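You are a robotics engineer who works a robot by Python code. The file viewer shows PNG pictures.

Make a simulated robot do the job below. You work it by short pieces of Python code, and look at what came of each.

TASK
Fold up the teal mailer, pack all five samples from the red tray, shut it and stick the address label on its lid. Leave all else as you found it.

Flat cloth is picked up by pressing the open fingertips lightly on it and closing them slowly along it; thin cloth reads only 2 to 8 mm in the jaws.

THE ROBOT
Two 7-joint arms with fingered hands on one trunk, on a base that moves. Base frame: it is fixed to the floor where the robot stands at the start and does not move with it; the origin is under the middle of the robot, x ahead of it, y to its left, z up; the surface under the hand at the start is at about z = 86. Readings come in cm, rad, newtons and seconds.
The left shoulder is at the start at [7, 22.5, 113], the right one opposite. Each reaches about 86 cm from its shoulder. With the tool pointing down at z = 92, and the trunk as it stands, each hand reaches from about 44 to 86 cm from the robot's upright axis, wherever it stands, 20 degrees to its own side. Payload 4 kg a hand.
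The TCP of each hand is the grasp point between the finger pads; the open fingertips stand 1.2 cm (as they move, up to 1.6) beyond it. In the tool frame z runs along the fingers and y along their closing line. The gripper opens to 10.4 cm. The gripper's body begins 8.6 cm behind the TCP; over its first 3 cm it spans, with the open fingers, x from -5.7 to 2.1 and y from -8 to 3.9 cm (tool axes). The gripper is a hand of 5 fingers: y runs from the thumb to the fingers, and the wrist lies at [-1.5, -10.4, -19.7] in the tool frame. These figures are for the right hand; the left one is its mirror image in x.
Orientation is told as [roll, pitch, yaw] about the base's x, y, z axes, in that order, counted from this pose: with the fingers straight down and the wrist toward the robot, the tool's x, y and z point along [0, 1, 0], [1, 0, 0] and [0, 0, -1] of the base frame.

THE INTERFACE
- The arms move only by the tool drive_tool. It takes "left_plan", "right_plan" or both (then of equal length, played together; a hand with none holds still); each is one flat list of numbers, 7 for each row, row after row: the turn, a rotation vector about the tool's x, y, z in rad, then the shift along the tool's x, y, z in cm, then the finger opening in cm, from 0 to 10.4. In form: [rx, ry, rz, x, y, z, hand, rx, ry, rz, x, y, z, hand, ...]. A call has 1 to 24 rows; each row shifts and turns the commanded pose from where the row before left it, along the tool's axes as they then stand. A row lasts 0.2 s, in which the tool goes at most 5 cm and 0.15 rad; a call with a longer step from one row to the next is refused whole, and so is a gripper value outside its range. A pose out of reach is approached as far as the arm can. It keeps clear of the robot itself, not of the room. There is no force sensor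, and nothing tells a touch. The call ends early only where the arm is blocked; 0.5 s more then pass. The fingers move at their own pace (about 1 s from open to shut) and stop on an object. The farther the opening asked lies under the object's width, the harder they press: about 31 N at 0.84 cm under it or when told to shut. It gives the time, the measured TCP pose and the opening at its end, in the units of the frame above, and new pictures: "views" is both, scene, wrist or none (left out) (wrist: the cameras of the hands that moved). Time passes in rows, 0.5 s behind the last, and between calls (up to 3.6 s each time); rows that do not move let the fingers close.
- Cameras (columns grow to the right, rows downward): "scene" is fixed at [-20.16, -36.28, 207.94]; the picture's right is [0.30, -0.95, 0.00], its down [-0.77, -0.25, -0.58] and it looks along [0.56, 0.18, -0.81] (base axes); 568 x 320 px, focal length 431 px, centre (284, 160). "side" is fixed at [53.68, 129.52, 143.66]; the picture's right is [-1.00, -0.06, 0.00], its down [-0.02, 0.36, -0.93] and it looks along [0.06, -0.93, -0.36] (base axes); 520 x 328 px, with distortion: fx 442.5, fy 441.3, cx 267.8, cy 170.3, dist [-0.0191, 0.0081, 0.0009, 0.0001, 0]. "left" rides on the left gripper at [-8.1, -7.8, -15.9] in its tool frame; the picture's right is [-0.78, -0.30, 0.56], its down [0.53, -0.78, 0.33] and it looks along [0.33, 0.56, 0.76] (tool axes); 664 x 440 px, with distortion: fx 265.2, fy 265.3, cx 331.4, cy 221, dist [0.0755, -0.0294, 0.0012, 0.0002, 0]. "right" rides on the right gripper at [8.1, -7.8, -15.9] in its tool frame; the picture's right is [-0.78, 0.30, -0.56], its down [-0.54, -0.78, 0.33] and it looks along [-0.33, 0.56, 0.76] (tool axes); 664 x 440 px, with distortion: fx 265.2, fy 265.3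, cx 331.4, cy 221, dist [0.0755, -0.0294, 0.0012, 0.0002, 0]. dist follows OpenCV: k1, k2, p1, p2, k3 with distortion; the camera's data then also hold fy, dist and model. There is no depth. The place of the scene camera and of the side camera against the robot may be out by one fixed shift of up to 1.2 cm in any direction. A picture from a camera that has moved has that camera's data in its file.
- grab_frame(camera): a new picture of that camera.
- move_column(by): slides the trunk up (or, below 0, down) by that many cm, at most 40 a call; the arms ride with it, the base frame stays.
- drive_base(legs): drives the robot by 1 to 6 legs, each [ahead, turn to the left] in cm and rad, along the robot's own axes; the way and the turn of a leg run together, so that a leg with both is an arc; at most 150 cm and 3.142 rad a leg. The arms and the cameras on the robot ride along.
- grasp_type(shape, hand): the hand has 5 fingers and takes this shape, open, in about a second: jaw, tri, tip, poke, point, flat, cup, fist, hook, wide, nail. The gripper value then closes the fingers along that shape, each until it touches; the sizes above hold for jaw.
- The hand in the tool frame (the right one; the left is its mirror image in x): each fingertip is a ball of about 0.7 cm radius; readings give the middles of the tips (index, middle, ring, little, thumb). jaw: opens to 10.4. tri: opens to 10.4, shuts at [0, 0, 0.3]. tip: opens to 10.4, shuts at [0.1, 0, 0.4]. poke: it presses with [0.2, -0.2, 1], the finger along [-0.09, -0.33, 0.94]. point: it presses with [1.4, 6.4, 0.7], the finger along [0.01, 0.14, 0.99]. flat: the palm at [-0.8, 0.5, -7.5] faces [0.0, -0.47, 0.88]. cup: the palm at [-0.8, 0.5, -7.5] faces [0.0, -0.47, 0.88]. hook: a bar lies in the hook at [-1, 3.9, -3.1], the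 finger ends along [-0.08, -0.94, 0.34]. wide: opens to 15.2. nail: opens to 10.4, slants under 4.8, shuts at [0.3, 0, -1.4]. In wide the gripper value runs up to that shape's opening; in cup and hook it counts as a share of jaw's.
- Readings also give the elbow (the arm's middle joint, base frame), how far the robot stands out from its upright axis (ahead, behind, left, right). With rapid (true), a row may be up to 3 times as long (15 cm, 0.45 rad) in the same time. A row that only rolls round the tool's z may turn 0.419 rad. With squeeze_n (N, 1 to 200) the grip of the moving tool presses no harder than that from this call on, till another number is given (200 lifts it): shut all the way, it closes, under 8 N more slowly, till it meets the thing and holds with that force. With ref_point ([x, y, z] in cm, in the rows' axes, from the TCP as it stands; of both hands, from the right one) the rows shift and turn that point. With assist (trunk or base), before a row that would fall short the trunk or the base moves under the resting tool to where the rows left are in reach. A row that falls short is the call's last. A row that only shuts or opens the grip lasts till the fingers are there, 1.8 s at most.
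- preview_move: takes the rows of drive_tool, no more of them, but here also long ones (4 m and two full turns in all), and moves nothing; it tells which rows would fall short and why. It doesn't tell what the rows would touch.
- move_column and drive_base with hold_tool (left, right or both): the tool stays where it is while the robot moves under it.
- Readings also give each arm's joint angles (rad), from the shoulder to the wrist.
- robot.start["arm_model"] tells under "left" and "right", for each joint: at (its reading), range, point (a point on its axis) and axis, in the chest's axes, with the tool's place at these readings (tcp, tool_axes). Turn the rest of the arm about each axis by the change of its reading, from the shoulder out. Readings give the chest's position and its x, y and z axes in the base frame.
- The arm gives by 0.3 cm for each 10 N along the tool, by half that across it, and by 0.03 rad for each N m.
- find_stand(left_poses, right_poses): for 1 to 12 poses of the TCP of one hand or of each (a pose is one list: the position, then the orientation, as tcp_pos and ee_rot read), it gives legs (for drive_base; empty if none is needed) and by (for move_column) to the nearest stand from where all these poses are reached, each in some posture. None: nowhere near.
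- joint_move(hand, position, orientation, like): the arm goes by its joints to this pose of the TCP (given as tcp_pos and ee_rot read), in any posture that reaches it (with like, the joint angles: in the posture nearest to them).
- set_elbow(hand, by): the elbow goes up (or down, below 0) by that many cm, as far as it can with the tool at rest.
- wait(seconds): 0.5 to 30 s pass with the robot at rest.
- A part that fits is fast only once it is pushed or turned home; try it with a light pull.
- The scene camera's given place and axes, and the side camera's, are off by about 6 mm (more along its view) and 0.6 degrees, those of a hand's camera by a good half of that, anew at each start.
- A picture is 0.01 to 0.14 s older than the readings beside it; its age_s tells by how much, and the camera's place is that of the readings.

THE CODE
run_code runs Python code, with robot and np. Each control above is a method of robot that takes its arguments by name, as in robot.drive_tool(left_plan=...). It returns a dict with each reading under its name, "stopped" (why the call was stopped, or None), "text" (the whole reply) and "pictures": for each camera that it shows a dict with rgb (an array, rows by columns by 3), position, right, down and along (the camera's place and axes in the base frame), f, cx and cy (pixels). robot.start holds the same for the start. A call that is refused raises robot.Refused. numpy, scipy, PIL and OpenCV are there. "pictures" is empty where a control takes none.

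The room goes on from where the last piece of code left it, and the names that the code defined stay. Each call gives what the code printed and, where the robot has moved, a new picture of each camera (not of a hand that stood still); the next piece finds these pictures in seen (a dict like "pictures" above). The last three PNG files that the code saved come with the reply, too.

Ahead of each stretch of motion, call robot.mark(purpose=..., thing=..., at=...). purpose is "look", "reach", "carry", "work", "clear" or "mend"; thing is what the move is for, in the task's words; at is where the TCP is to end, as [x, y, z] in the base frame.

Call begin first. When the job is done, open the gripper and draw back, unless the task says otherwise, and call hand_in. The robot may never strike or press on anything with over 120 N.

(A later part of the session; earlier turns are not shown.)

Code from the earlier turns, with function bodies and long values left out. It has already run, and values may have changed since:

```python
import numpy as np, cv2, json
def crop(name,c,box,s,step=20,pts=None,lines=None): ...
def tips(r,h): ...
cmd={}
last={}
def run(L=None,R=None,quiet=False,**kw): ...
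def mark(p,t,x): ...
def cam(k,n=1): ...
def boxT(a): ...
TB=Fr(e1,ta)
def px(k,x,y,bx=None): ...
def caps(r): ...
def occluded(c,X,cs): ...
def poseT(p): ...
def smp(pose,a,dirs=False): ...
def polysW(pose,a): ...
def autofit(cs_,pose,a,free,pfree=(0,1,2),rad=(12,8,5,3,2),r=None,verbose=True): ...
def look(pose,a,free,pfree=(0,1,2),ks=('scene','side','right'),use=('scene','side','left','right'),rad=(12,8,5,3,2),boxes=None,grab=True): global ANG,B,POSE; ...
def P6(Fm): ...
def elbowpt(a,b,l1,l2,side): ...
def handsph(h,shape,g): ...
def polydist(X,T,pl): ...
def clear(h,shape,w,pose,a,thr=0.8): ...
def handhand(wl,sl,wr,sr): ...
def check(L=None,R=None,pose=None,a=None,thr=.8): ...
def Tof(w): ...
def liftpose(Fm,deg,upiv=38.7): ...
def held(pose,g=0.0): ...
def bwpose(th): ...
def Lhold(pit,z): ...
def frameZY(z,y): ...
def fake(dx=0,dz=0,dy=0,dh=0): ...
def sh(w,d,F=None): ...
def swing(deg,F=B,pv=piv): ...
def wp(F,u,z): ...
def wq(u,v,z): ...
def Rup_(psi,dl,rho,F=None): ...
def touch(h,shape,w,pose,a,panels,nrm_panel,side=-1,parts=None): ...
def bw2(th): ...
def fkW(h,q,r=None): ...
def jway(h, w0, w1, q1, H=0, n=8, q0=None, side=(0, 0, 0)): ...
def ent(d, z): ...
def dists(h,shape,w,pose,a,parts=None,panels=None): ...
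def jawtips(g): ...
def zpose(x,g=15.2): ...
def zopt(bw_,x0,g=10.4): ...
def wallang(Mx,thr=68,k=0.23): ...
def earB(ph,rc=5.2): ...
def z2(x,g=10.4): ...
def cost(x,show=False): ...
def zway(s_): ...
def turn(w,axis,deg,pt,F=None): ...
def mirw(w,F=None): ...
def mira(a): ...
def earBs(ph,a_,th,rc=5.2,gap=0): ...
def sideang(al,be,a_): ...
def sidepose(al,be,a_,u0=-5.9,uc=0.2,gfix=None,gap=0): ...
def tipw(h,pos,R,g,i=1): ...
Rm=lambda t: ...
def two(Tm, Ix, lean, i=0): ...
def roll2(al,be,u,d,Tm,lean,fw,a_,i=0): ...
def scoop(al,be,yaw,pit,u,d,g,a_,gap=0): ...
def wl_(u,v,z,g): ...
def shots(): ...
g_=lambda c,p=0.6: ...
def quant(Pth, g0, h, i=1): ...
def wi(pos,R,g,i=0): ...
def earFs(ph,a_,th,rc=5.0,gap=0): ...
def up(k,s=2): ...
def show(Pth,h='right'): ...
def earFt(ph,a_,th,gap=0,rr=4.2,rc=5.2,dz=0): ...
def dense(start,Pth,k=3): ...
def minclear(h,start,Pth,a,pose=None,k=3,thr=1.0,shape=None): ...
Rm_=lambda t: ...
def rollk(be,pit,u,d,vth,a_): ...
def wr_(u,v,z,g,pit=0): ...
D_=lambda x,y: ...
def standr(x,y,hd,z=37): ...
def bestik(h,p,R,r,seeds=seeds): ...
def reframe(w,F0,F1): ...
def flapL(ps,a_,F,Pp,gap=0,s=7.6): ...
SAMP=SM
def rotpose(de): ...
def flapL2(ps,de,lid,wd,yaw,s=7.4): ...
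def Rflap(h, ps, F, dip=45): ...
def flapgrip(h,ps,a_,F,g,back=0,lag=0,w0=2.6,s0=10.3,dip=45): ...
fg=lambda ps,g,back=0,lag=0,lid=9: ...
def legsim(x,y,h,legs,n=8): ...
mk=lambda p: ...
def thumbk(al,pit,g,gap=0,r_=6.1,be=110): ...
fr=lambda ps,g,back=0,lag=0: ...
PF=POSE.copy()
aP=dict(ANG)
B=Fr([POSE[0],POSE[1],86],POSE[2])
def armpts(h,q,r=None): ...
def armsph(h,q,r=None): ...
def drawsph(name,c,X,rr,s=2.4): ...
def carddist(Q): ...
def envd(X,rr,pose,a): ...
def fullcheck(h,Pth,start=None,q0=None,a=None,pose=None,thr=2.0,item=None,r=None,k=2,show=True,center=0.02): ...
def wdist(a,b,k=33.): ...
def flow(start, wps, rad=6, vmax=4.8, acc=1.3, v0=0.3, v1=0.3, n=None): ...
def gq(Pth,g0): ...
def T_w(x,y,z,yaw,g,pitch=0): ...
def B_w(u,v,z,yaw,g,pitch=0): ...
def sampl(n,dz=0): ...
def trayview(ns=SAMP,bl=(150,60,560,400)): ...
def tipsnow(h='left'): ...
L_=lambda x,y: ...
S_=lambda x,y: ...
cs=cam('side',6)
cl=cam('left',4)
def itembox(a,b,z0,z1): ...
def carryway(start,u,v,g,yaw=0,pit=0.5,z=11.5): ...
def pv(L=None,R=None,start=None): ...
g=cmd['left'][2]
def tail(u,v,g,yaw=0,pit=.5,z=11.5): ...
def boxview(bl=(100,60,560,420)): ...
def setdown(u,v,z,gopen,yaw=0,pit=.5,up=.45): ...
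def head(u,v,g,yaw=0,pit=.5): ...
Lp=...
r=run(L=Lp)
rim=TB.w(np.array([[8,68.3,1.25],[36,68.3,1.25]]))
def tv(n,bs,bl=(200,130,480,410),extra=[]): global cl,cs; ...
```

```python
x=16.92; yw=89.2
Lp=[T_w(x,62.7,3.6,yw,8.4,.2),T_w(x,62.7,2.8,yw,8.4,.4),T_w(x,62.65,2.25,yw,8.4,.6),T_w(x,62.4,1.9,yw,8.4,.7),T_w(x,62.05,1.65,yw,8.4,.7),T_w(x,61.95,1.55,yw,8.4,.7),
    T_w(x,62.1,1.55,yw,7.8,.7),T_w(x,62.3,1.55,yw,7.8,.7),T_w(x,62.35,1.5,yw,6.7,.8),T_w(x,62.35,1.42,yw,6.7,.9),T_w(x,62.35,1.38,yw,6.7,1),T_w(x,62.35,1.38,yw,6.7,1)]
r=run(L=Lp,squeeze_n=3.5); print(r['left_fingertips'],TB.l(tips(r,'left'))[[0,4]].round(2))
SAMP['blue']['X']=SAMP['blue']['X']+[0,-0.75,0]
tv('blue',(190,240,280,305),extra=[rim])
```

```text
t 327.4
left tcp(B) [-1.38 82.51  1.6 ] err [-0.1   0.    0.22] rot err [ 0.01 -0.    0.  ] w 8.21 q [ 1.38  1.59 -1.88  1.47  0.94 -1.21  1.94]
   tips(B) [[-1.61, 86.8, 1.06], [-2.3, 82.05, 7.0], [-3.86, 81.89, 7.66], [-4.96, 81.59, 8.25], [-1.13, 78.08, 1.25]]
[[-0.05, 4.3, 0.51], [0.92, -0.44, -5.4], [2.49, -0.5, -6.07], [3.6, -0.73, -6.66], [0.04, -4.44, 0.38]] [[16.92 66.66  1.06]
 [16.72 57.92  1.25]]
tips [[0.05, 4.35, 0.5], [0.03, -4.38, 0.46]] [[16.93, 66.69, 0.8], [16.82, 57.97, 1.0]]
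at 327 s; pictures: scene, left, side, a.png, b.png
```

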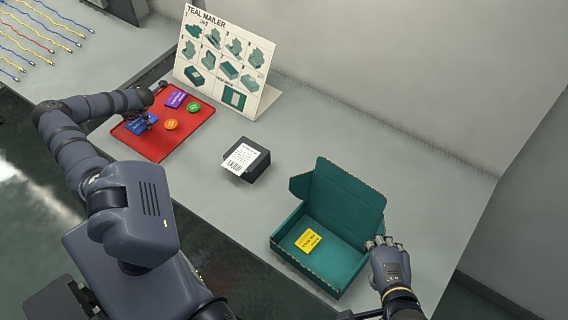

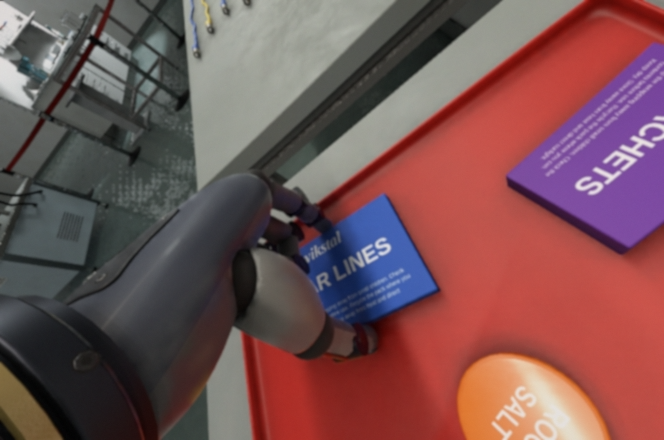

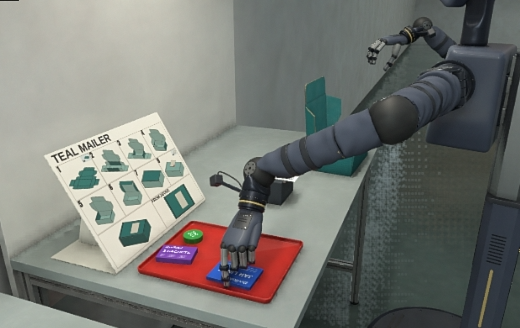

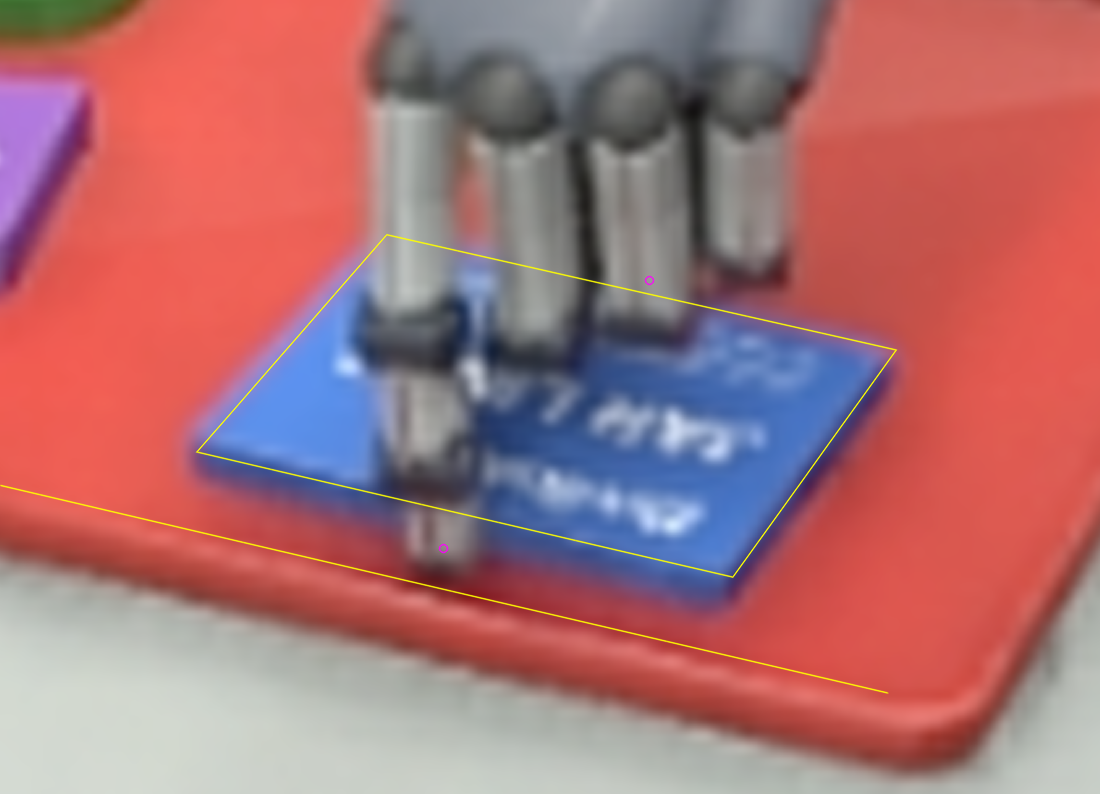

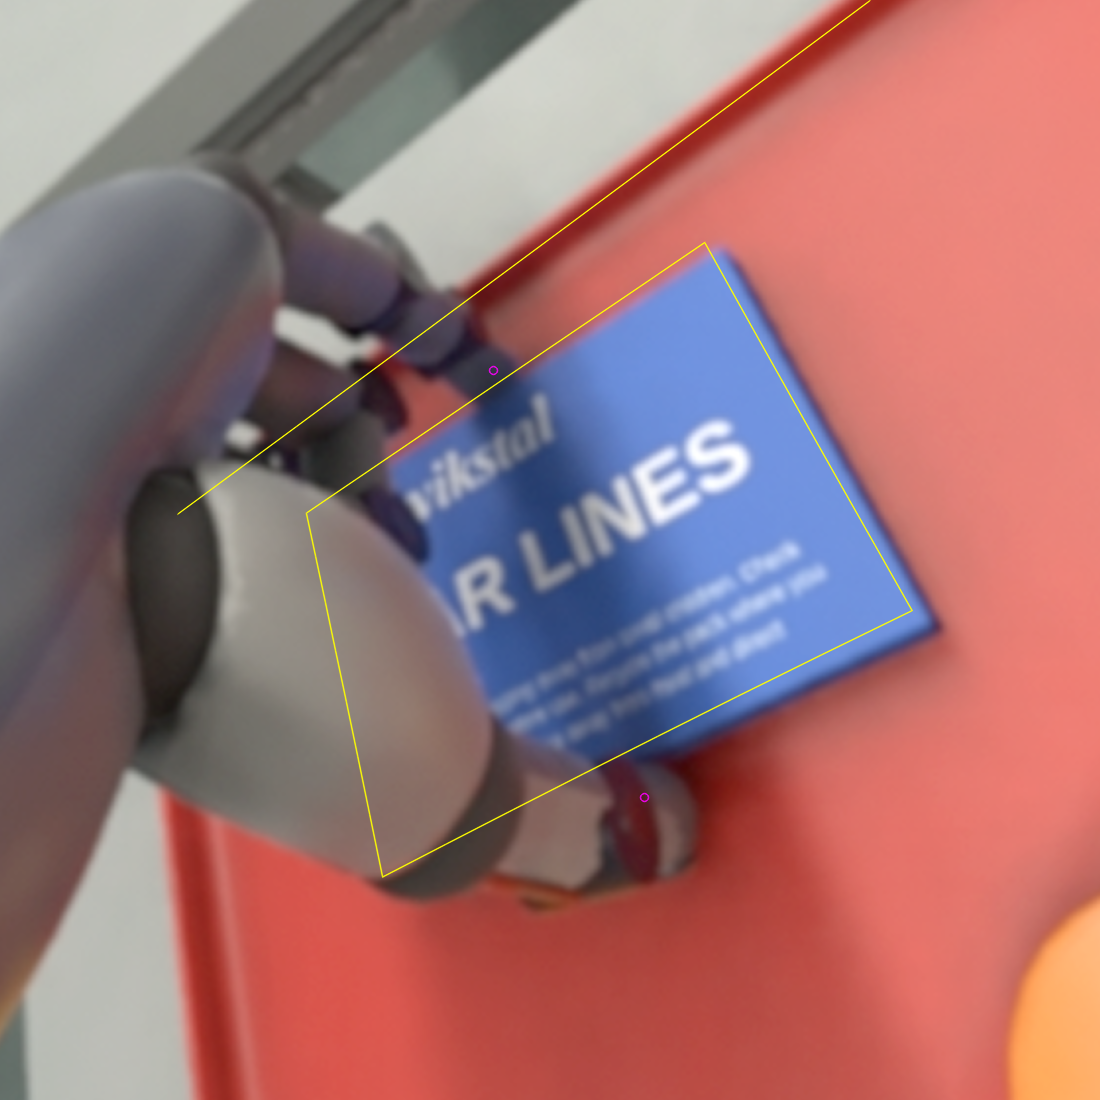

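```python
w=cmd['left']; r=run(L=[(w[0],w[1],6.35)],squeeze_n=4); print(r['left_fingertips'],TB.l(tips(r,'left'))[[0,4]].round(2))
SAMP['blue']['X']=SAMP['blue']['X']+[0.2,-0.15,0]
tv('blue',(190,240,280,305),extra=[rim])
```

```text
t 328.1
left tcp(B) [-1.35 82.52  1.58] err [-0.07  0.01  0.2 ] rot err [ 0.01 -0.    0.  ] w 7.99 q [ 1.38  1.59 -1.88  1.47  0.94 -1.21  1.94]
   tips(B) [[-1.66, 86.7, 1.16], [-2.23, 82.14, 7.06], [-3.84, 81.77, 7.79], [-4.95, 81.57, 8.36], [-1.1, 78.08, 1.23]]
[[0.03, 4.2, 0.39], [0.88, -0.35, -5.48], [2.51, -0.62, -6.22], [3.62, -0.75, -6.79], [0.04, -4.44, 0.38]] [[16.87 66.56  1.16]
 [16.75 57.92  1.23]]
tips [[0.05, 4.35, 0.4], [0.03, -4.38, 0.46]] [[16.93, 66.69, 0.9], [16.82, 57.97, 1.0]]
at 328 s; pictures: scene, side, a.png, b.png
```

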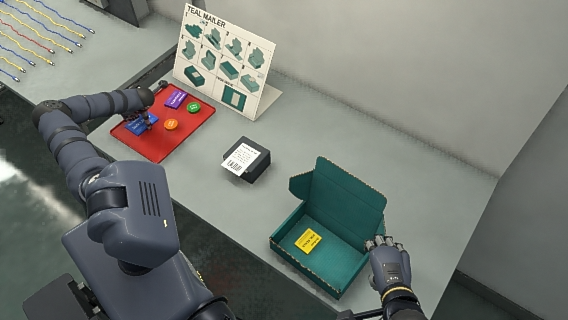

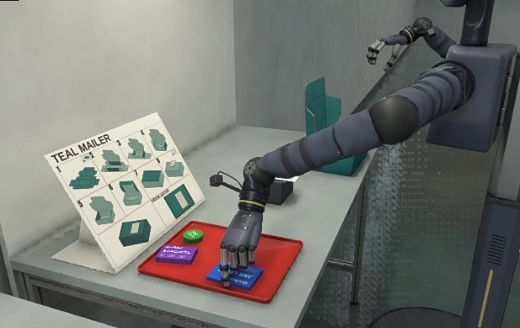

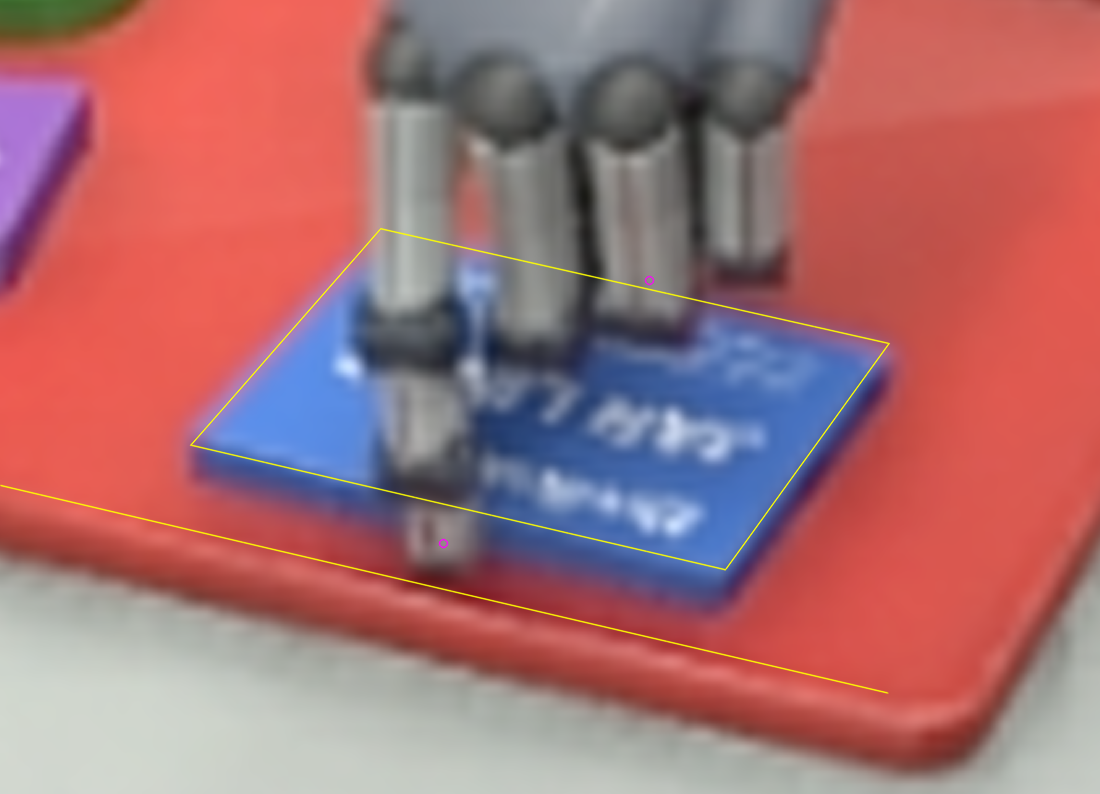

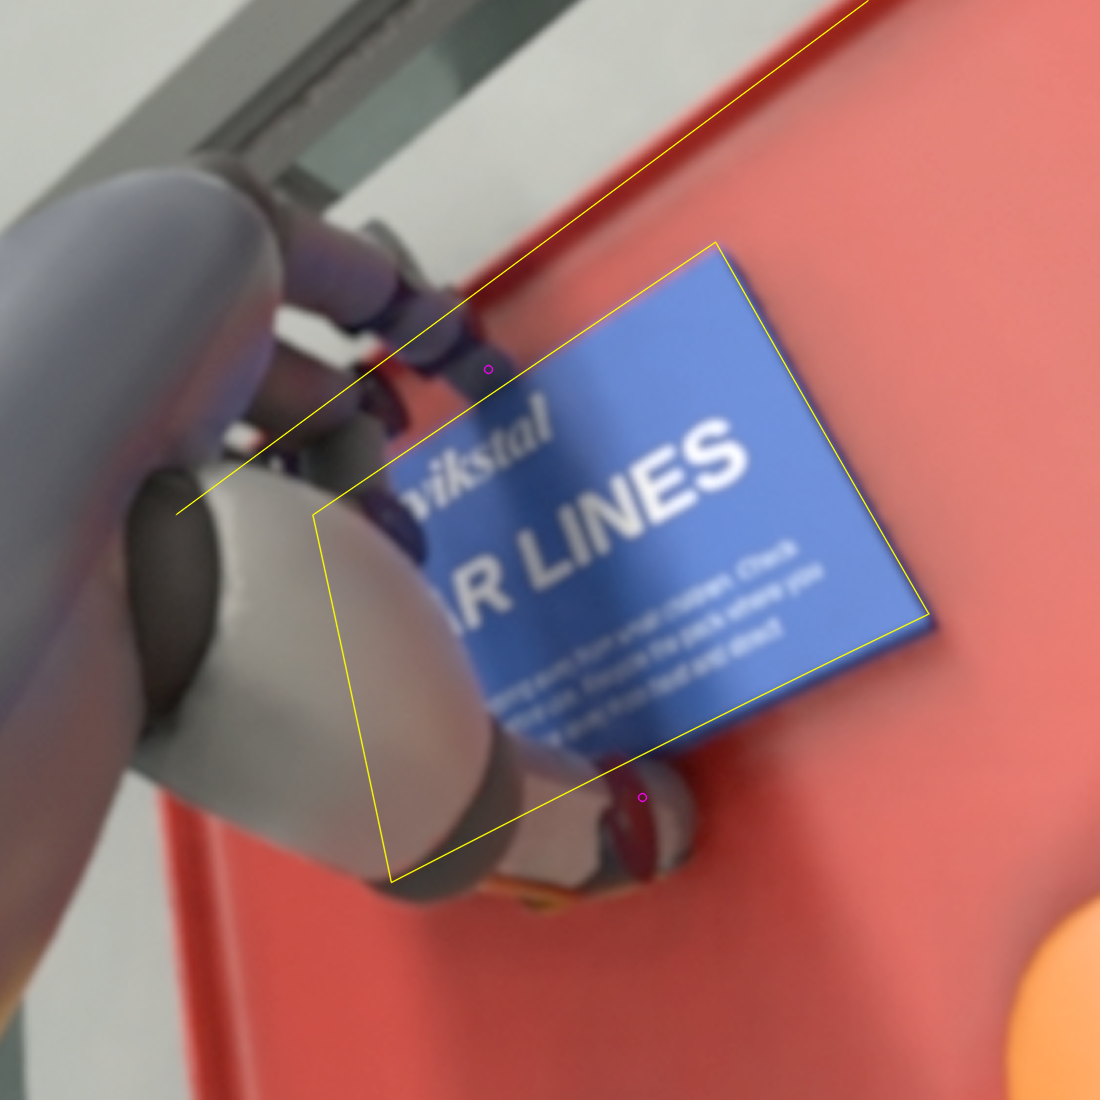

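```python
w=cmd['left']; r=run(L=[sh(w,[0,0,d],TB) for d in (.08,.16,.2,.2,.2)]); print(r['left_fingertips'],TB.l(tips(r,'left'))[[0,4]].round(2))
tv('blue',(190,240,280,305),extra=[rim])
```

```text
t 329.3
left tcp(B) [-1.39 82.55  1.6 ] err [-0.11  0.04  0.02] rot err [ 0.01 -0.   -0.  ] w 7.85 q [ 1.38  1.59 -1.88  1.47  0.94 -1.21  1.94]
   tips(B) [[-1.76, 86.8, 1.08], [-2.27, 82.21, 7.08], [-3.88, 81.84, 7.82], [-5.02, 81.71, 8.36], [-1.09, 78.26, 1.34]]
[[0.1, 4.27, 0.47], [0.88, -0.35, -5.48], [2.51, -0.62, -6.22], [3.66, -0.69, -6.76], [-0.03, -4.3, 0.31]] [[16.78 66.67  1.08]
 [16.78 58.1   1.34]]
tips [[0.05, 4.35, 0.5], [0.07, -4.28, 0.45]] [[16.93, 66.69, 1.0], [16.8, 58.06, 1.2]]
at 329 s; pictures: scene, side, a.png, b.png
```

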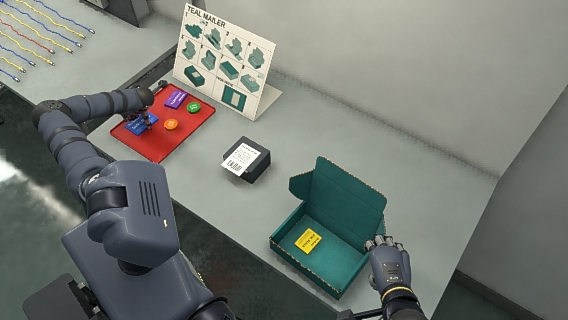

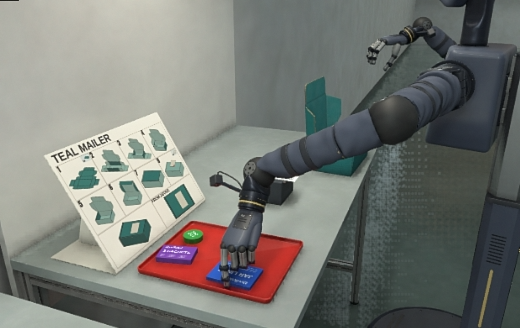

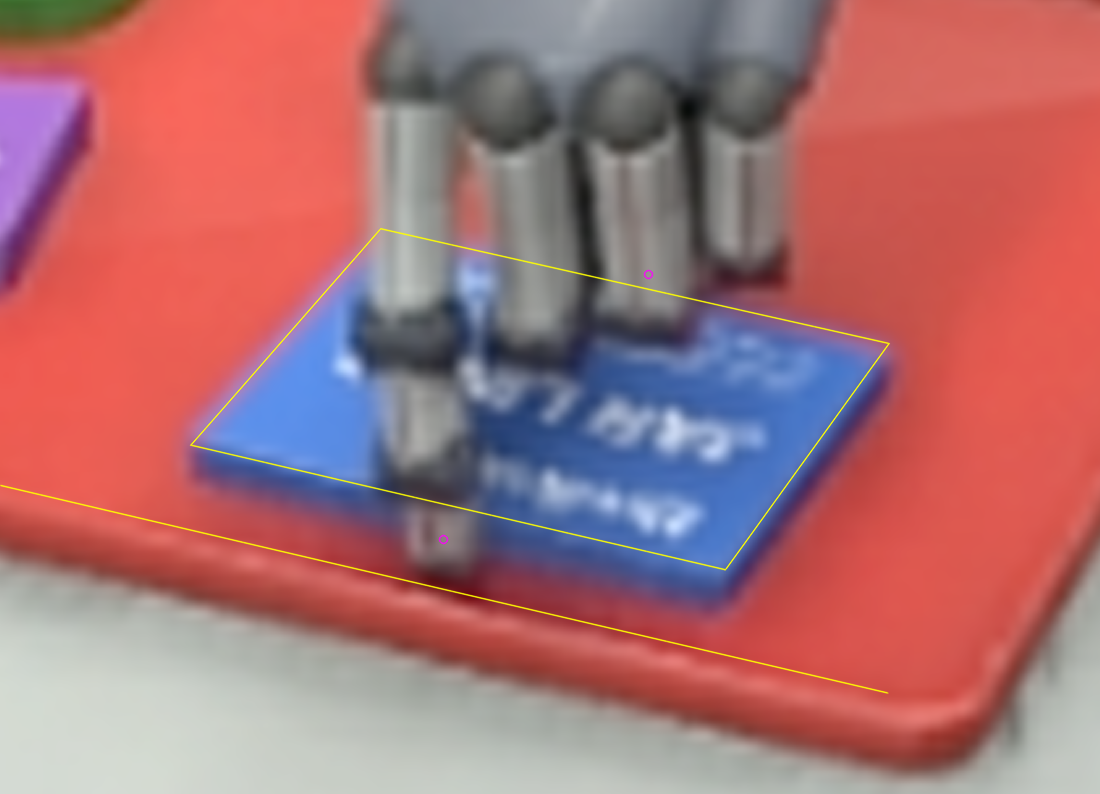

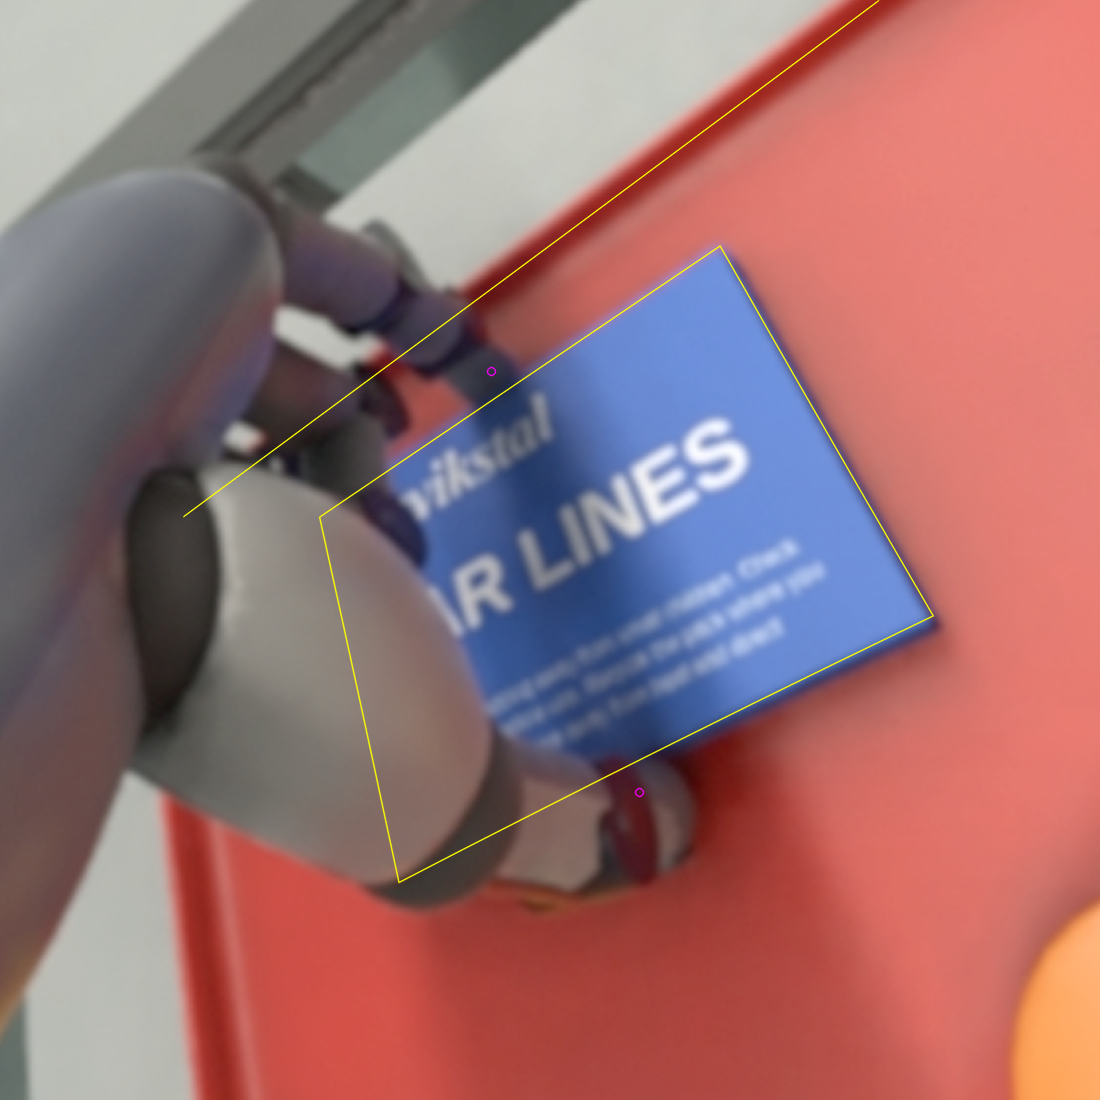

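```python
mark('carry','blue sample',B.w([0.3,-4.6,1.3]))
w0=cmd['left']; r=run(L=[sh(w0,[0,0,d],TB) for d in (0.2,0.6,1.3,2.1,2.8)]); print(r['left_fingertips'])
tv('blue',(190,235,280,305),extra=[sampl('blue',2.8)])
```

```text
t 330.8
left tcp(B) [-1.22 82.51  4.25] err [ 0.06  0.   -0.13] rot err [0. 0. 0.] w 7.22 q [ 1.41  1.63 -1.83  1.51  0.95 -1.28  1.89]
   tips(B) [[-1.56, 86.73, 3.71], [-2.08, 82.19, 9.73], [-3.69, 81.83, 10.48], [-4.84, 81.69, 11.02], [-0.94, 78.27, 3.99]]
[[0.06, 4.24, 0.48], [0.88, -0.35, -5.48], [2.51, -0.62, -6.22], [3.66, -0.69, -6.76], [-0.01, -4.25, 0.32]]
tips [[0.11, 4.22, 0.41], [0.07, -4.28, 0.35]] [[16.87, 66.57, 3.9], [16.8, 58.06, 4.1]]
at 331 s; pictures: scene, left, side, a.png, b.png
```

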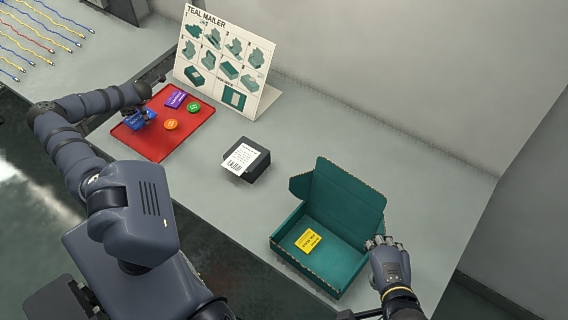

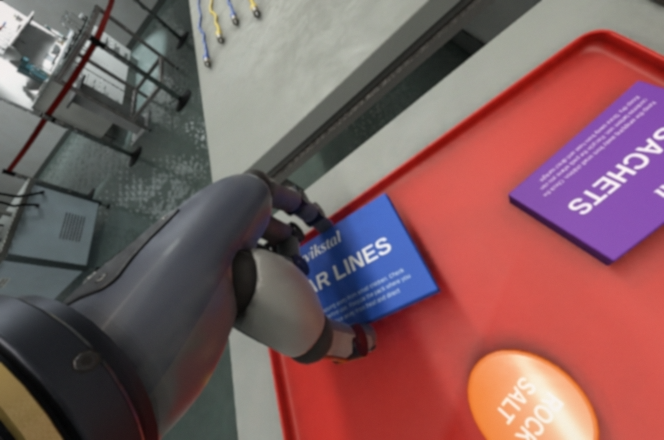

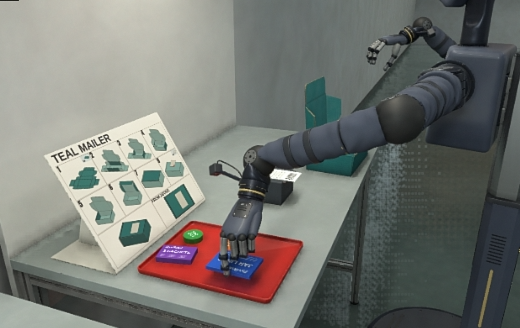

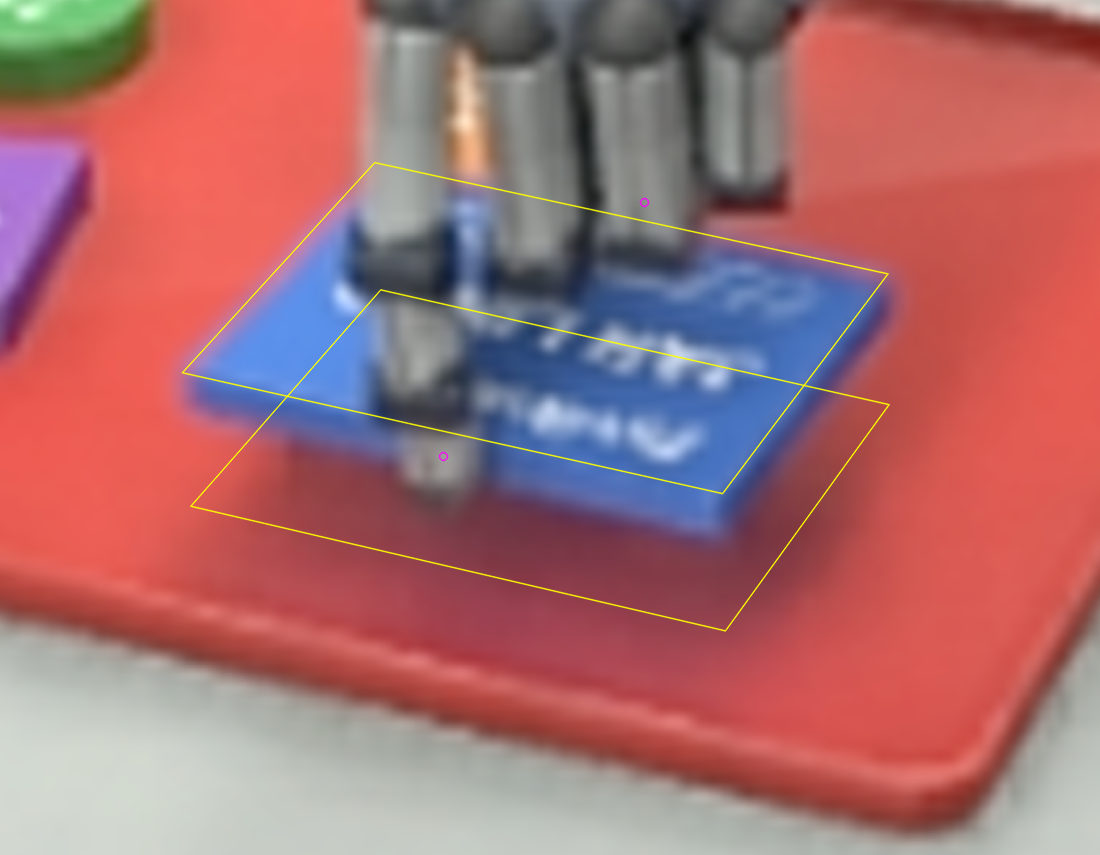

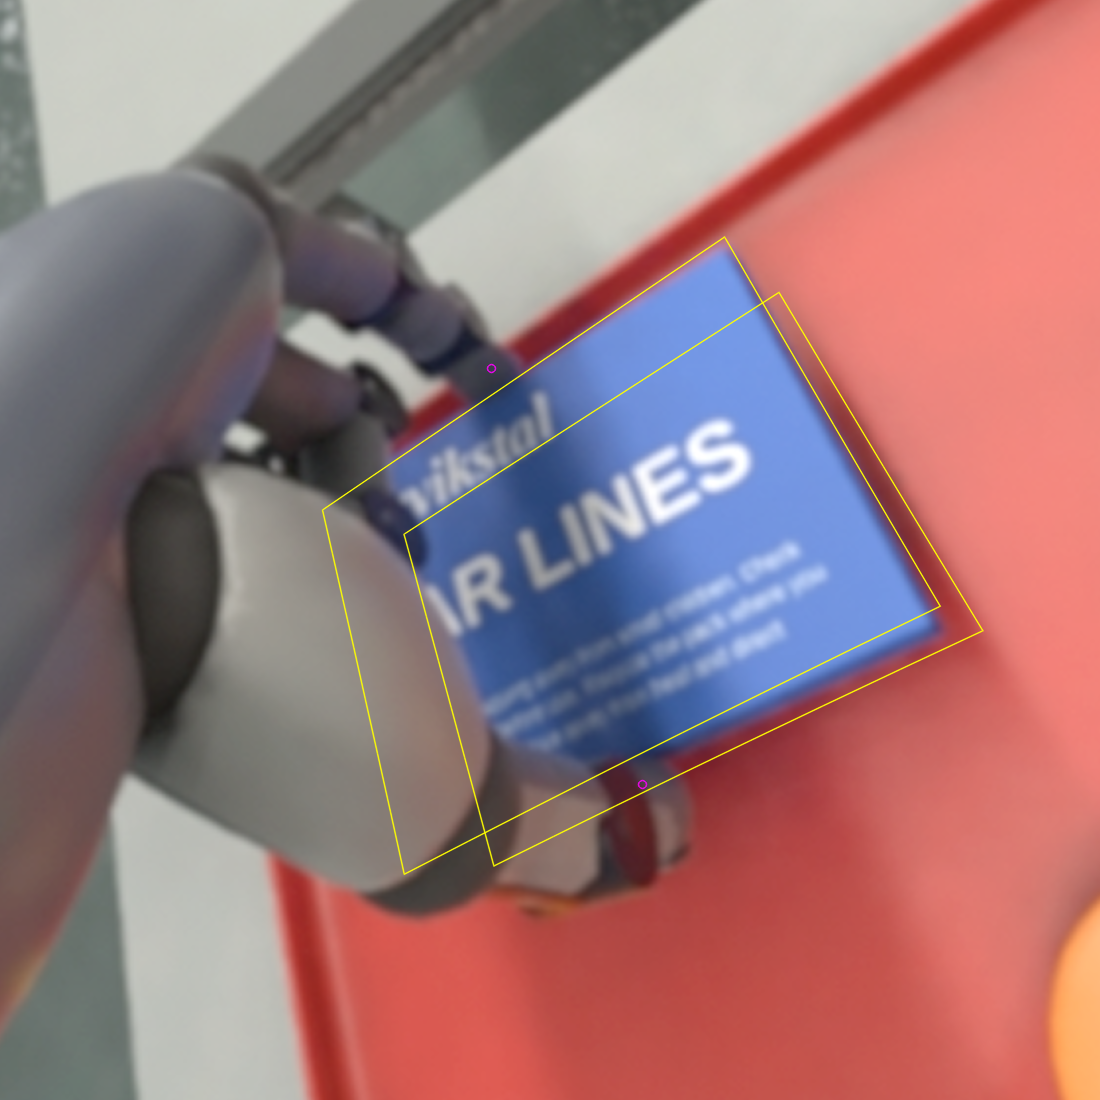

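```python
g=cmd['left'][2]
Lp=flow(cmd['left'],[T_w(17.2,60,10,85,g,1),T_w(21,24,13,20,g,1)]+tail(.3,-4.6,g,pit=1),rad=[5,16,6,5,3],vmax=4.8,acc=1.1)
fullcheck('left',Lp,item=itembox(10.45,7.5,.3,1.15),thr=3); s=pv(Lp); print(s)
if s=='OK':
    r=run(L=Lp); print(r['left_fingertips'],TB.l(np.array(r['left_elbow']))); boxview()
```

```text
left rows 25 ikerr 0.00 margin (np.float64(0.08), 14.0) maxdq/row 0.64 q [ 1.35 -0.13 -1.73  1.49  0.75 -1.59  1.84] elbow [ 9.  7. 30.] {'dL': (2.2, 'mid', 16.5), 'fw': (2.6, 'th', 20.5), 'lid': (1.5, 'mid', 24.0), 'bR': (2.1, 'item', 22.0), 'iR': (2.0, 'item', 23.0), 'sR': (2.7, 'item', 24.0), 'bw': (1.8, 'mid', 24.0)}
OK
t 336.9
left tcp(B) [ 0.49 -4.75  4.9 ] err [ 0.19 -0.15 -0.1 ] rot err [-0.  0.  0.] w 7.17 q [ 1.26 -0.12 -1.64  1.48  0.65 -1.64  1.76]
   tips(B) [[4.73, -4.68, 4.34], [0.24, -3.86, 10.38], [-0.02, -2.23, 11.13], [-0.08, -1.08, 11.67], [-3.84, -4.75, 4.64]]
[[0.06, 4.24, 0.48], [0.88, -0.35, -5.48], [2.51, -0.62, -6.22], [3.66, -0.69, -6.76], [0.01, -4.33, 0.34]] [ 8.38  7.7  27.23]
at 337 s; pictures: scene, left, side, a.png, b.png
```

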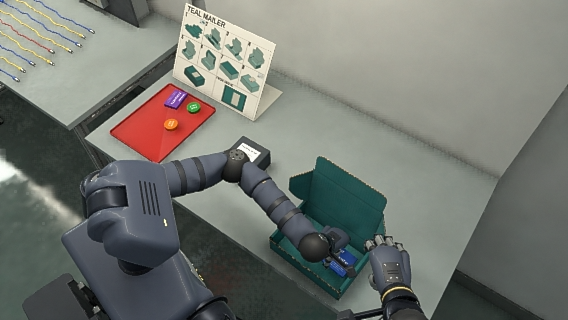

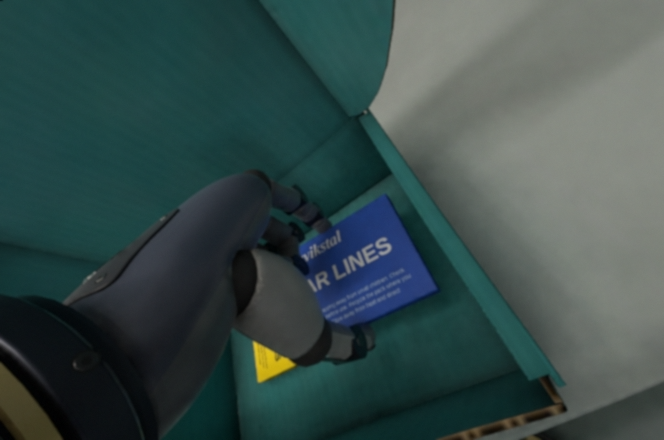

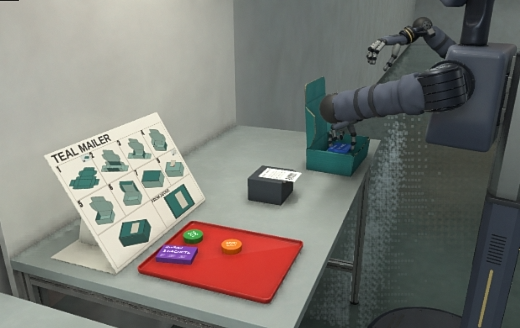

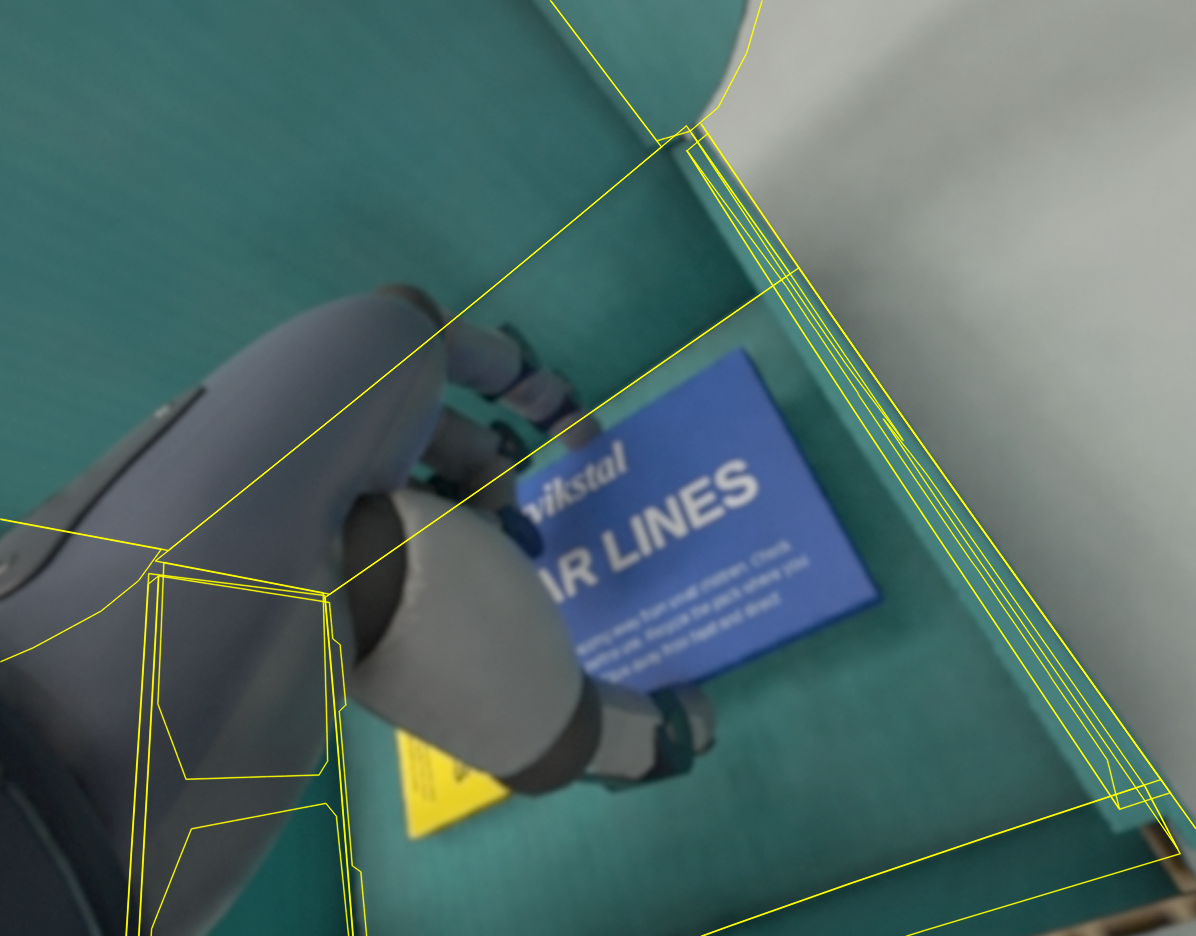

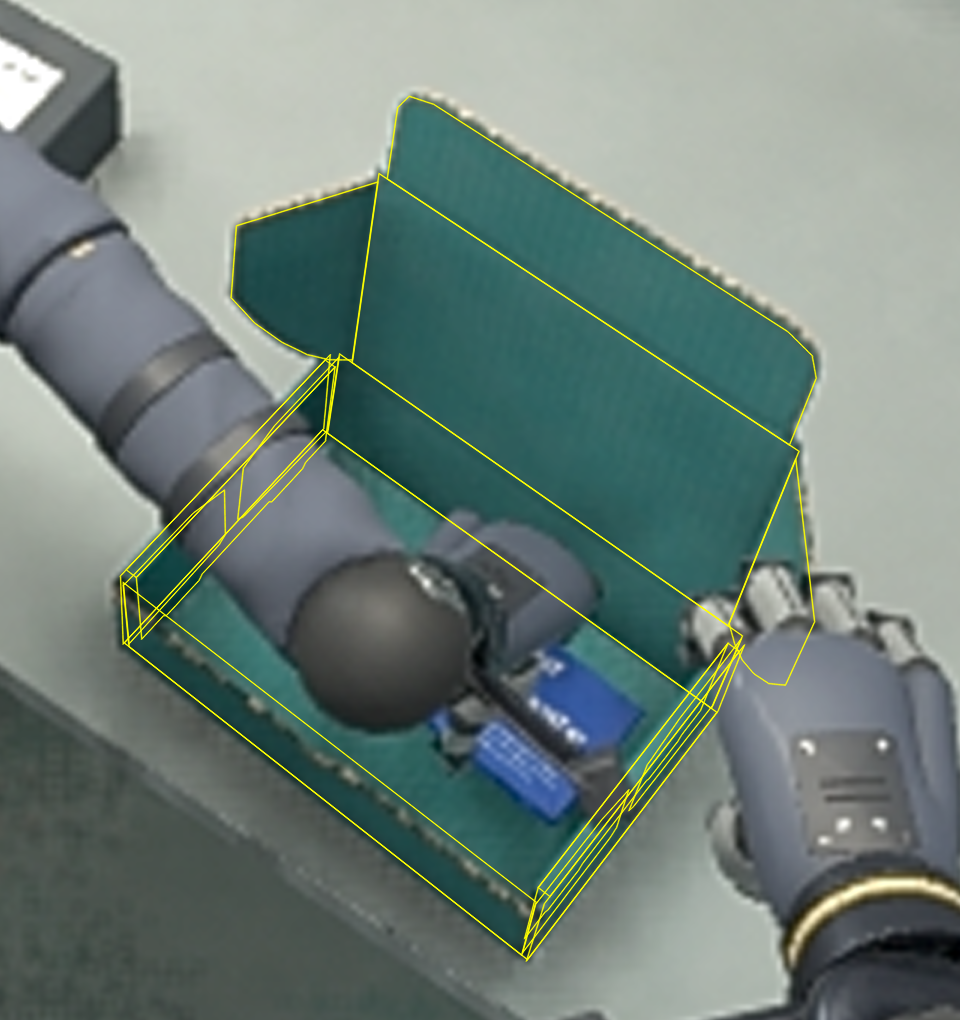

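```python
Lp=setdown(.2,-4.3,1.58,8.8,pit=1,up=.15)[:-1]; r=run(L=Lp); print(r['left_fingertips'])
boxview()
Lp=flow(cmd['left'],head(.2,-4.3,8.8)+[T_w(22,22,13,25,8.8),T_w(30,50,11,85,8.8),T_w(33.06,60.18,8.5,103.5,8.8),T_w(33.06,60.18,5.5,103.5,8.8)],rad=[3,5,6,14,10,3],vmax=4.8,acc=1.2)
fullcheck('left',Lp,thr=4); print(pv(Lp)); print(pv(Lp+[T_w(33.06,60.18,1.5,103.5,8.8)]))
```

```text
t 339.7
left tcp(B) [ 0.31 -4.32  1.64] err [ 0.11 -0.02 -0.09] rot err [-0.  0.  0.] w 8.5 q [ 1.17 -0.11 -1.64  1.46  0.56 -1.62  1.75]
   tips(B) [[5.41, -4.27, 1.15], [-0.02, -3.44, 6.34], [-0.32, -1.79, 7.21], [-0.51, -0.66, 7.81], [-4.97, -4.28, 1.5]]
[[0.04, 5.11, 0.39], [0.86, -0.42, -4.7], [2.5, -0.73, -5.57], [3.63, -0.93, -6.17], [0.04, -5.28, 0.24]]
left rows 26 ikerr 0.00 margin (np.float64(0.1), 9.0) maxdq/row 0.29 q [ 1.23  0.95 -1.3   0.53  0.83 -1.45  1.69] elbow [ 5. 41. 31.] {'base': (0.7, 'mid', -0.5), 'fw': (1.3, 'th', 2.5), 'bw': (1.1, 'mid', -0.5), 'lid': (1.3, 'mid', 0.5), 'table': (1.0, 'mid', -0.5), 'sL': (3.4, 'mid', 6.0), 'bL': (3.3, 'mid', 6.0), 'iL': (3.3, 'mid', 6.0), 'dL': (2.1, 'mid', 7.0), 'disp': (3.9, 'th', 14.5)}
OK
OK
at 340 s; pictures: scene, left, side, a.png, b.png
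```

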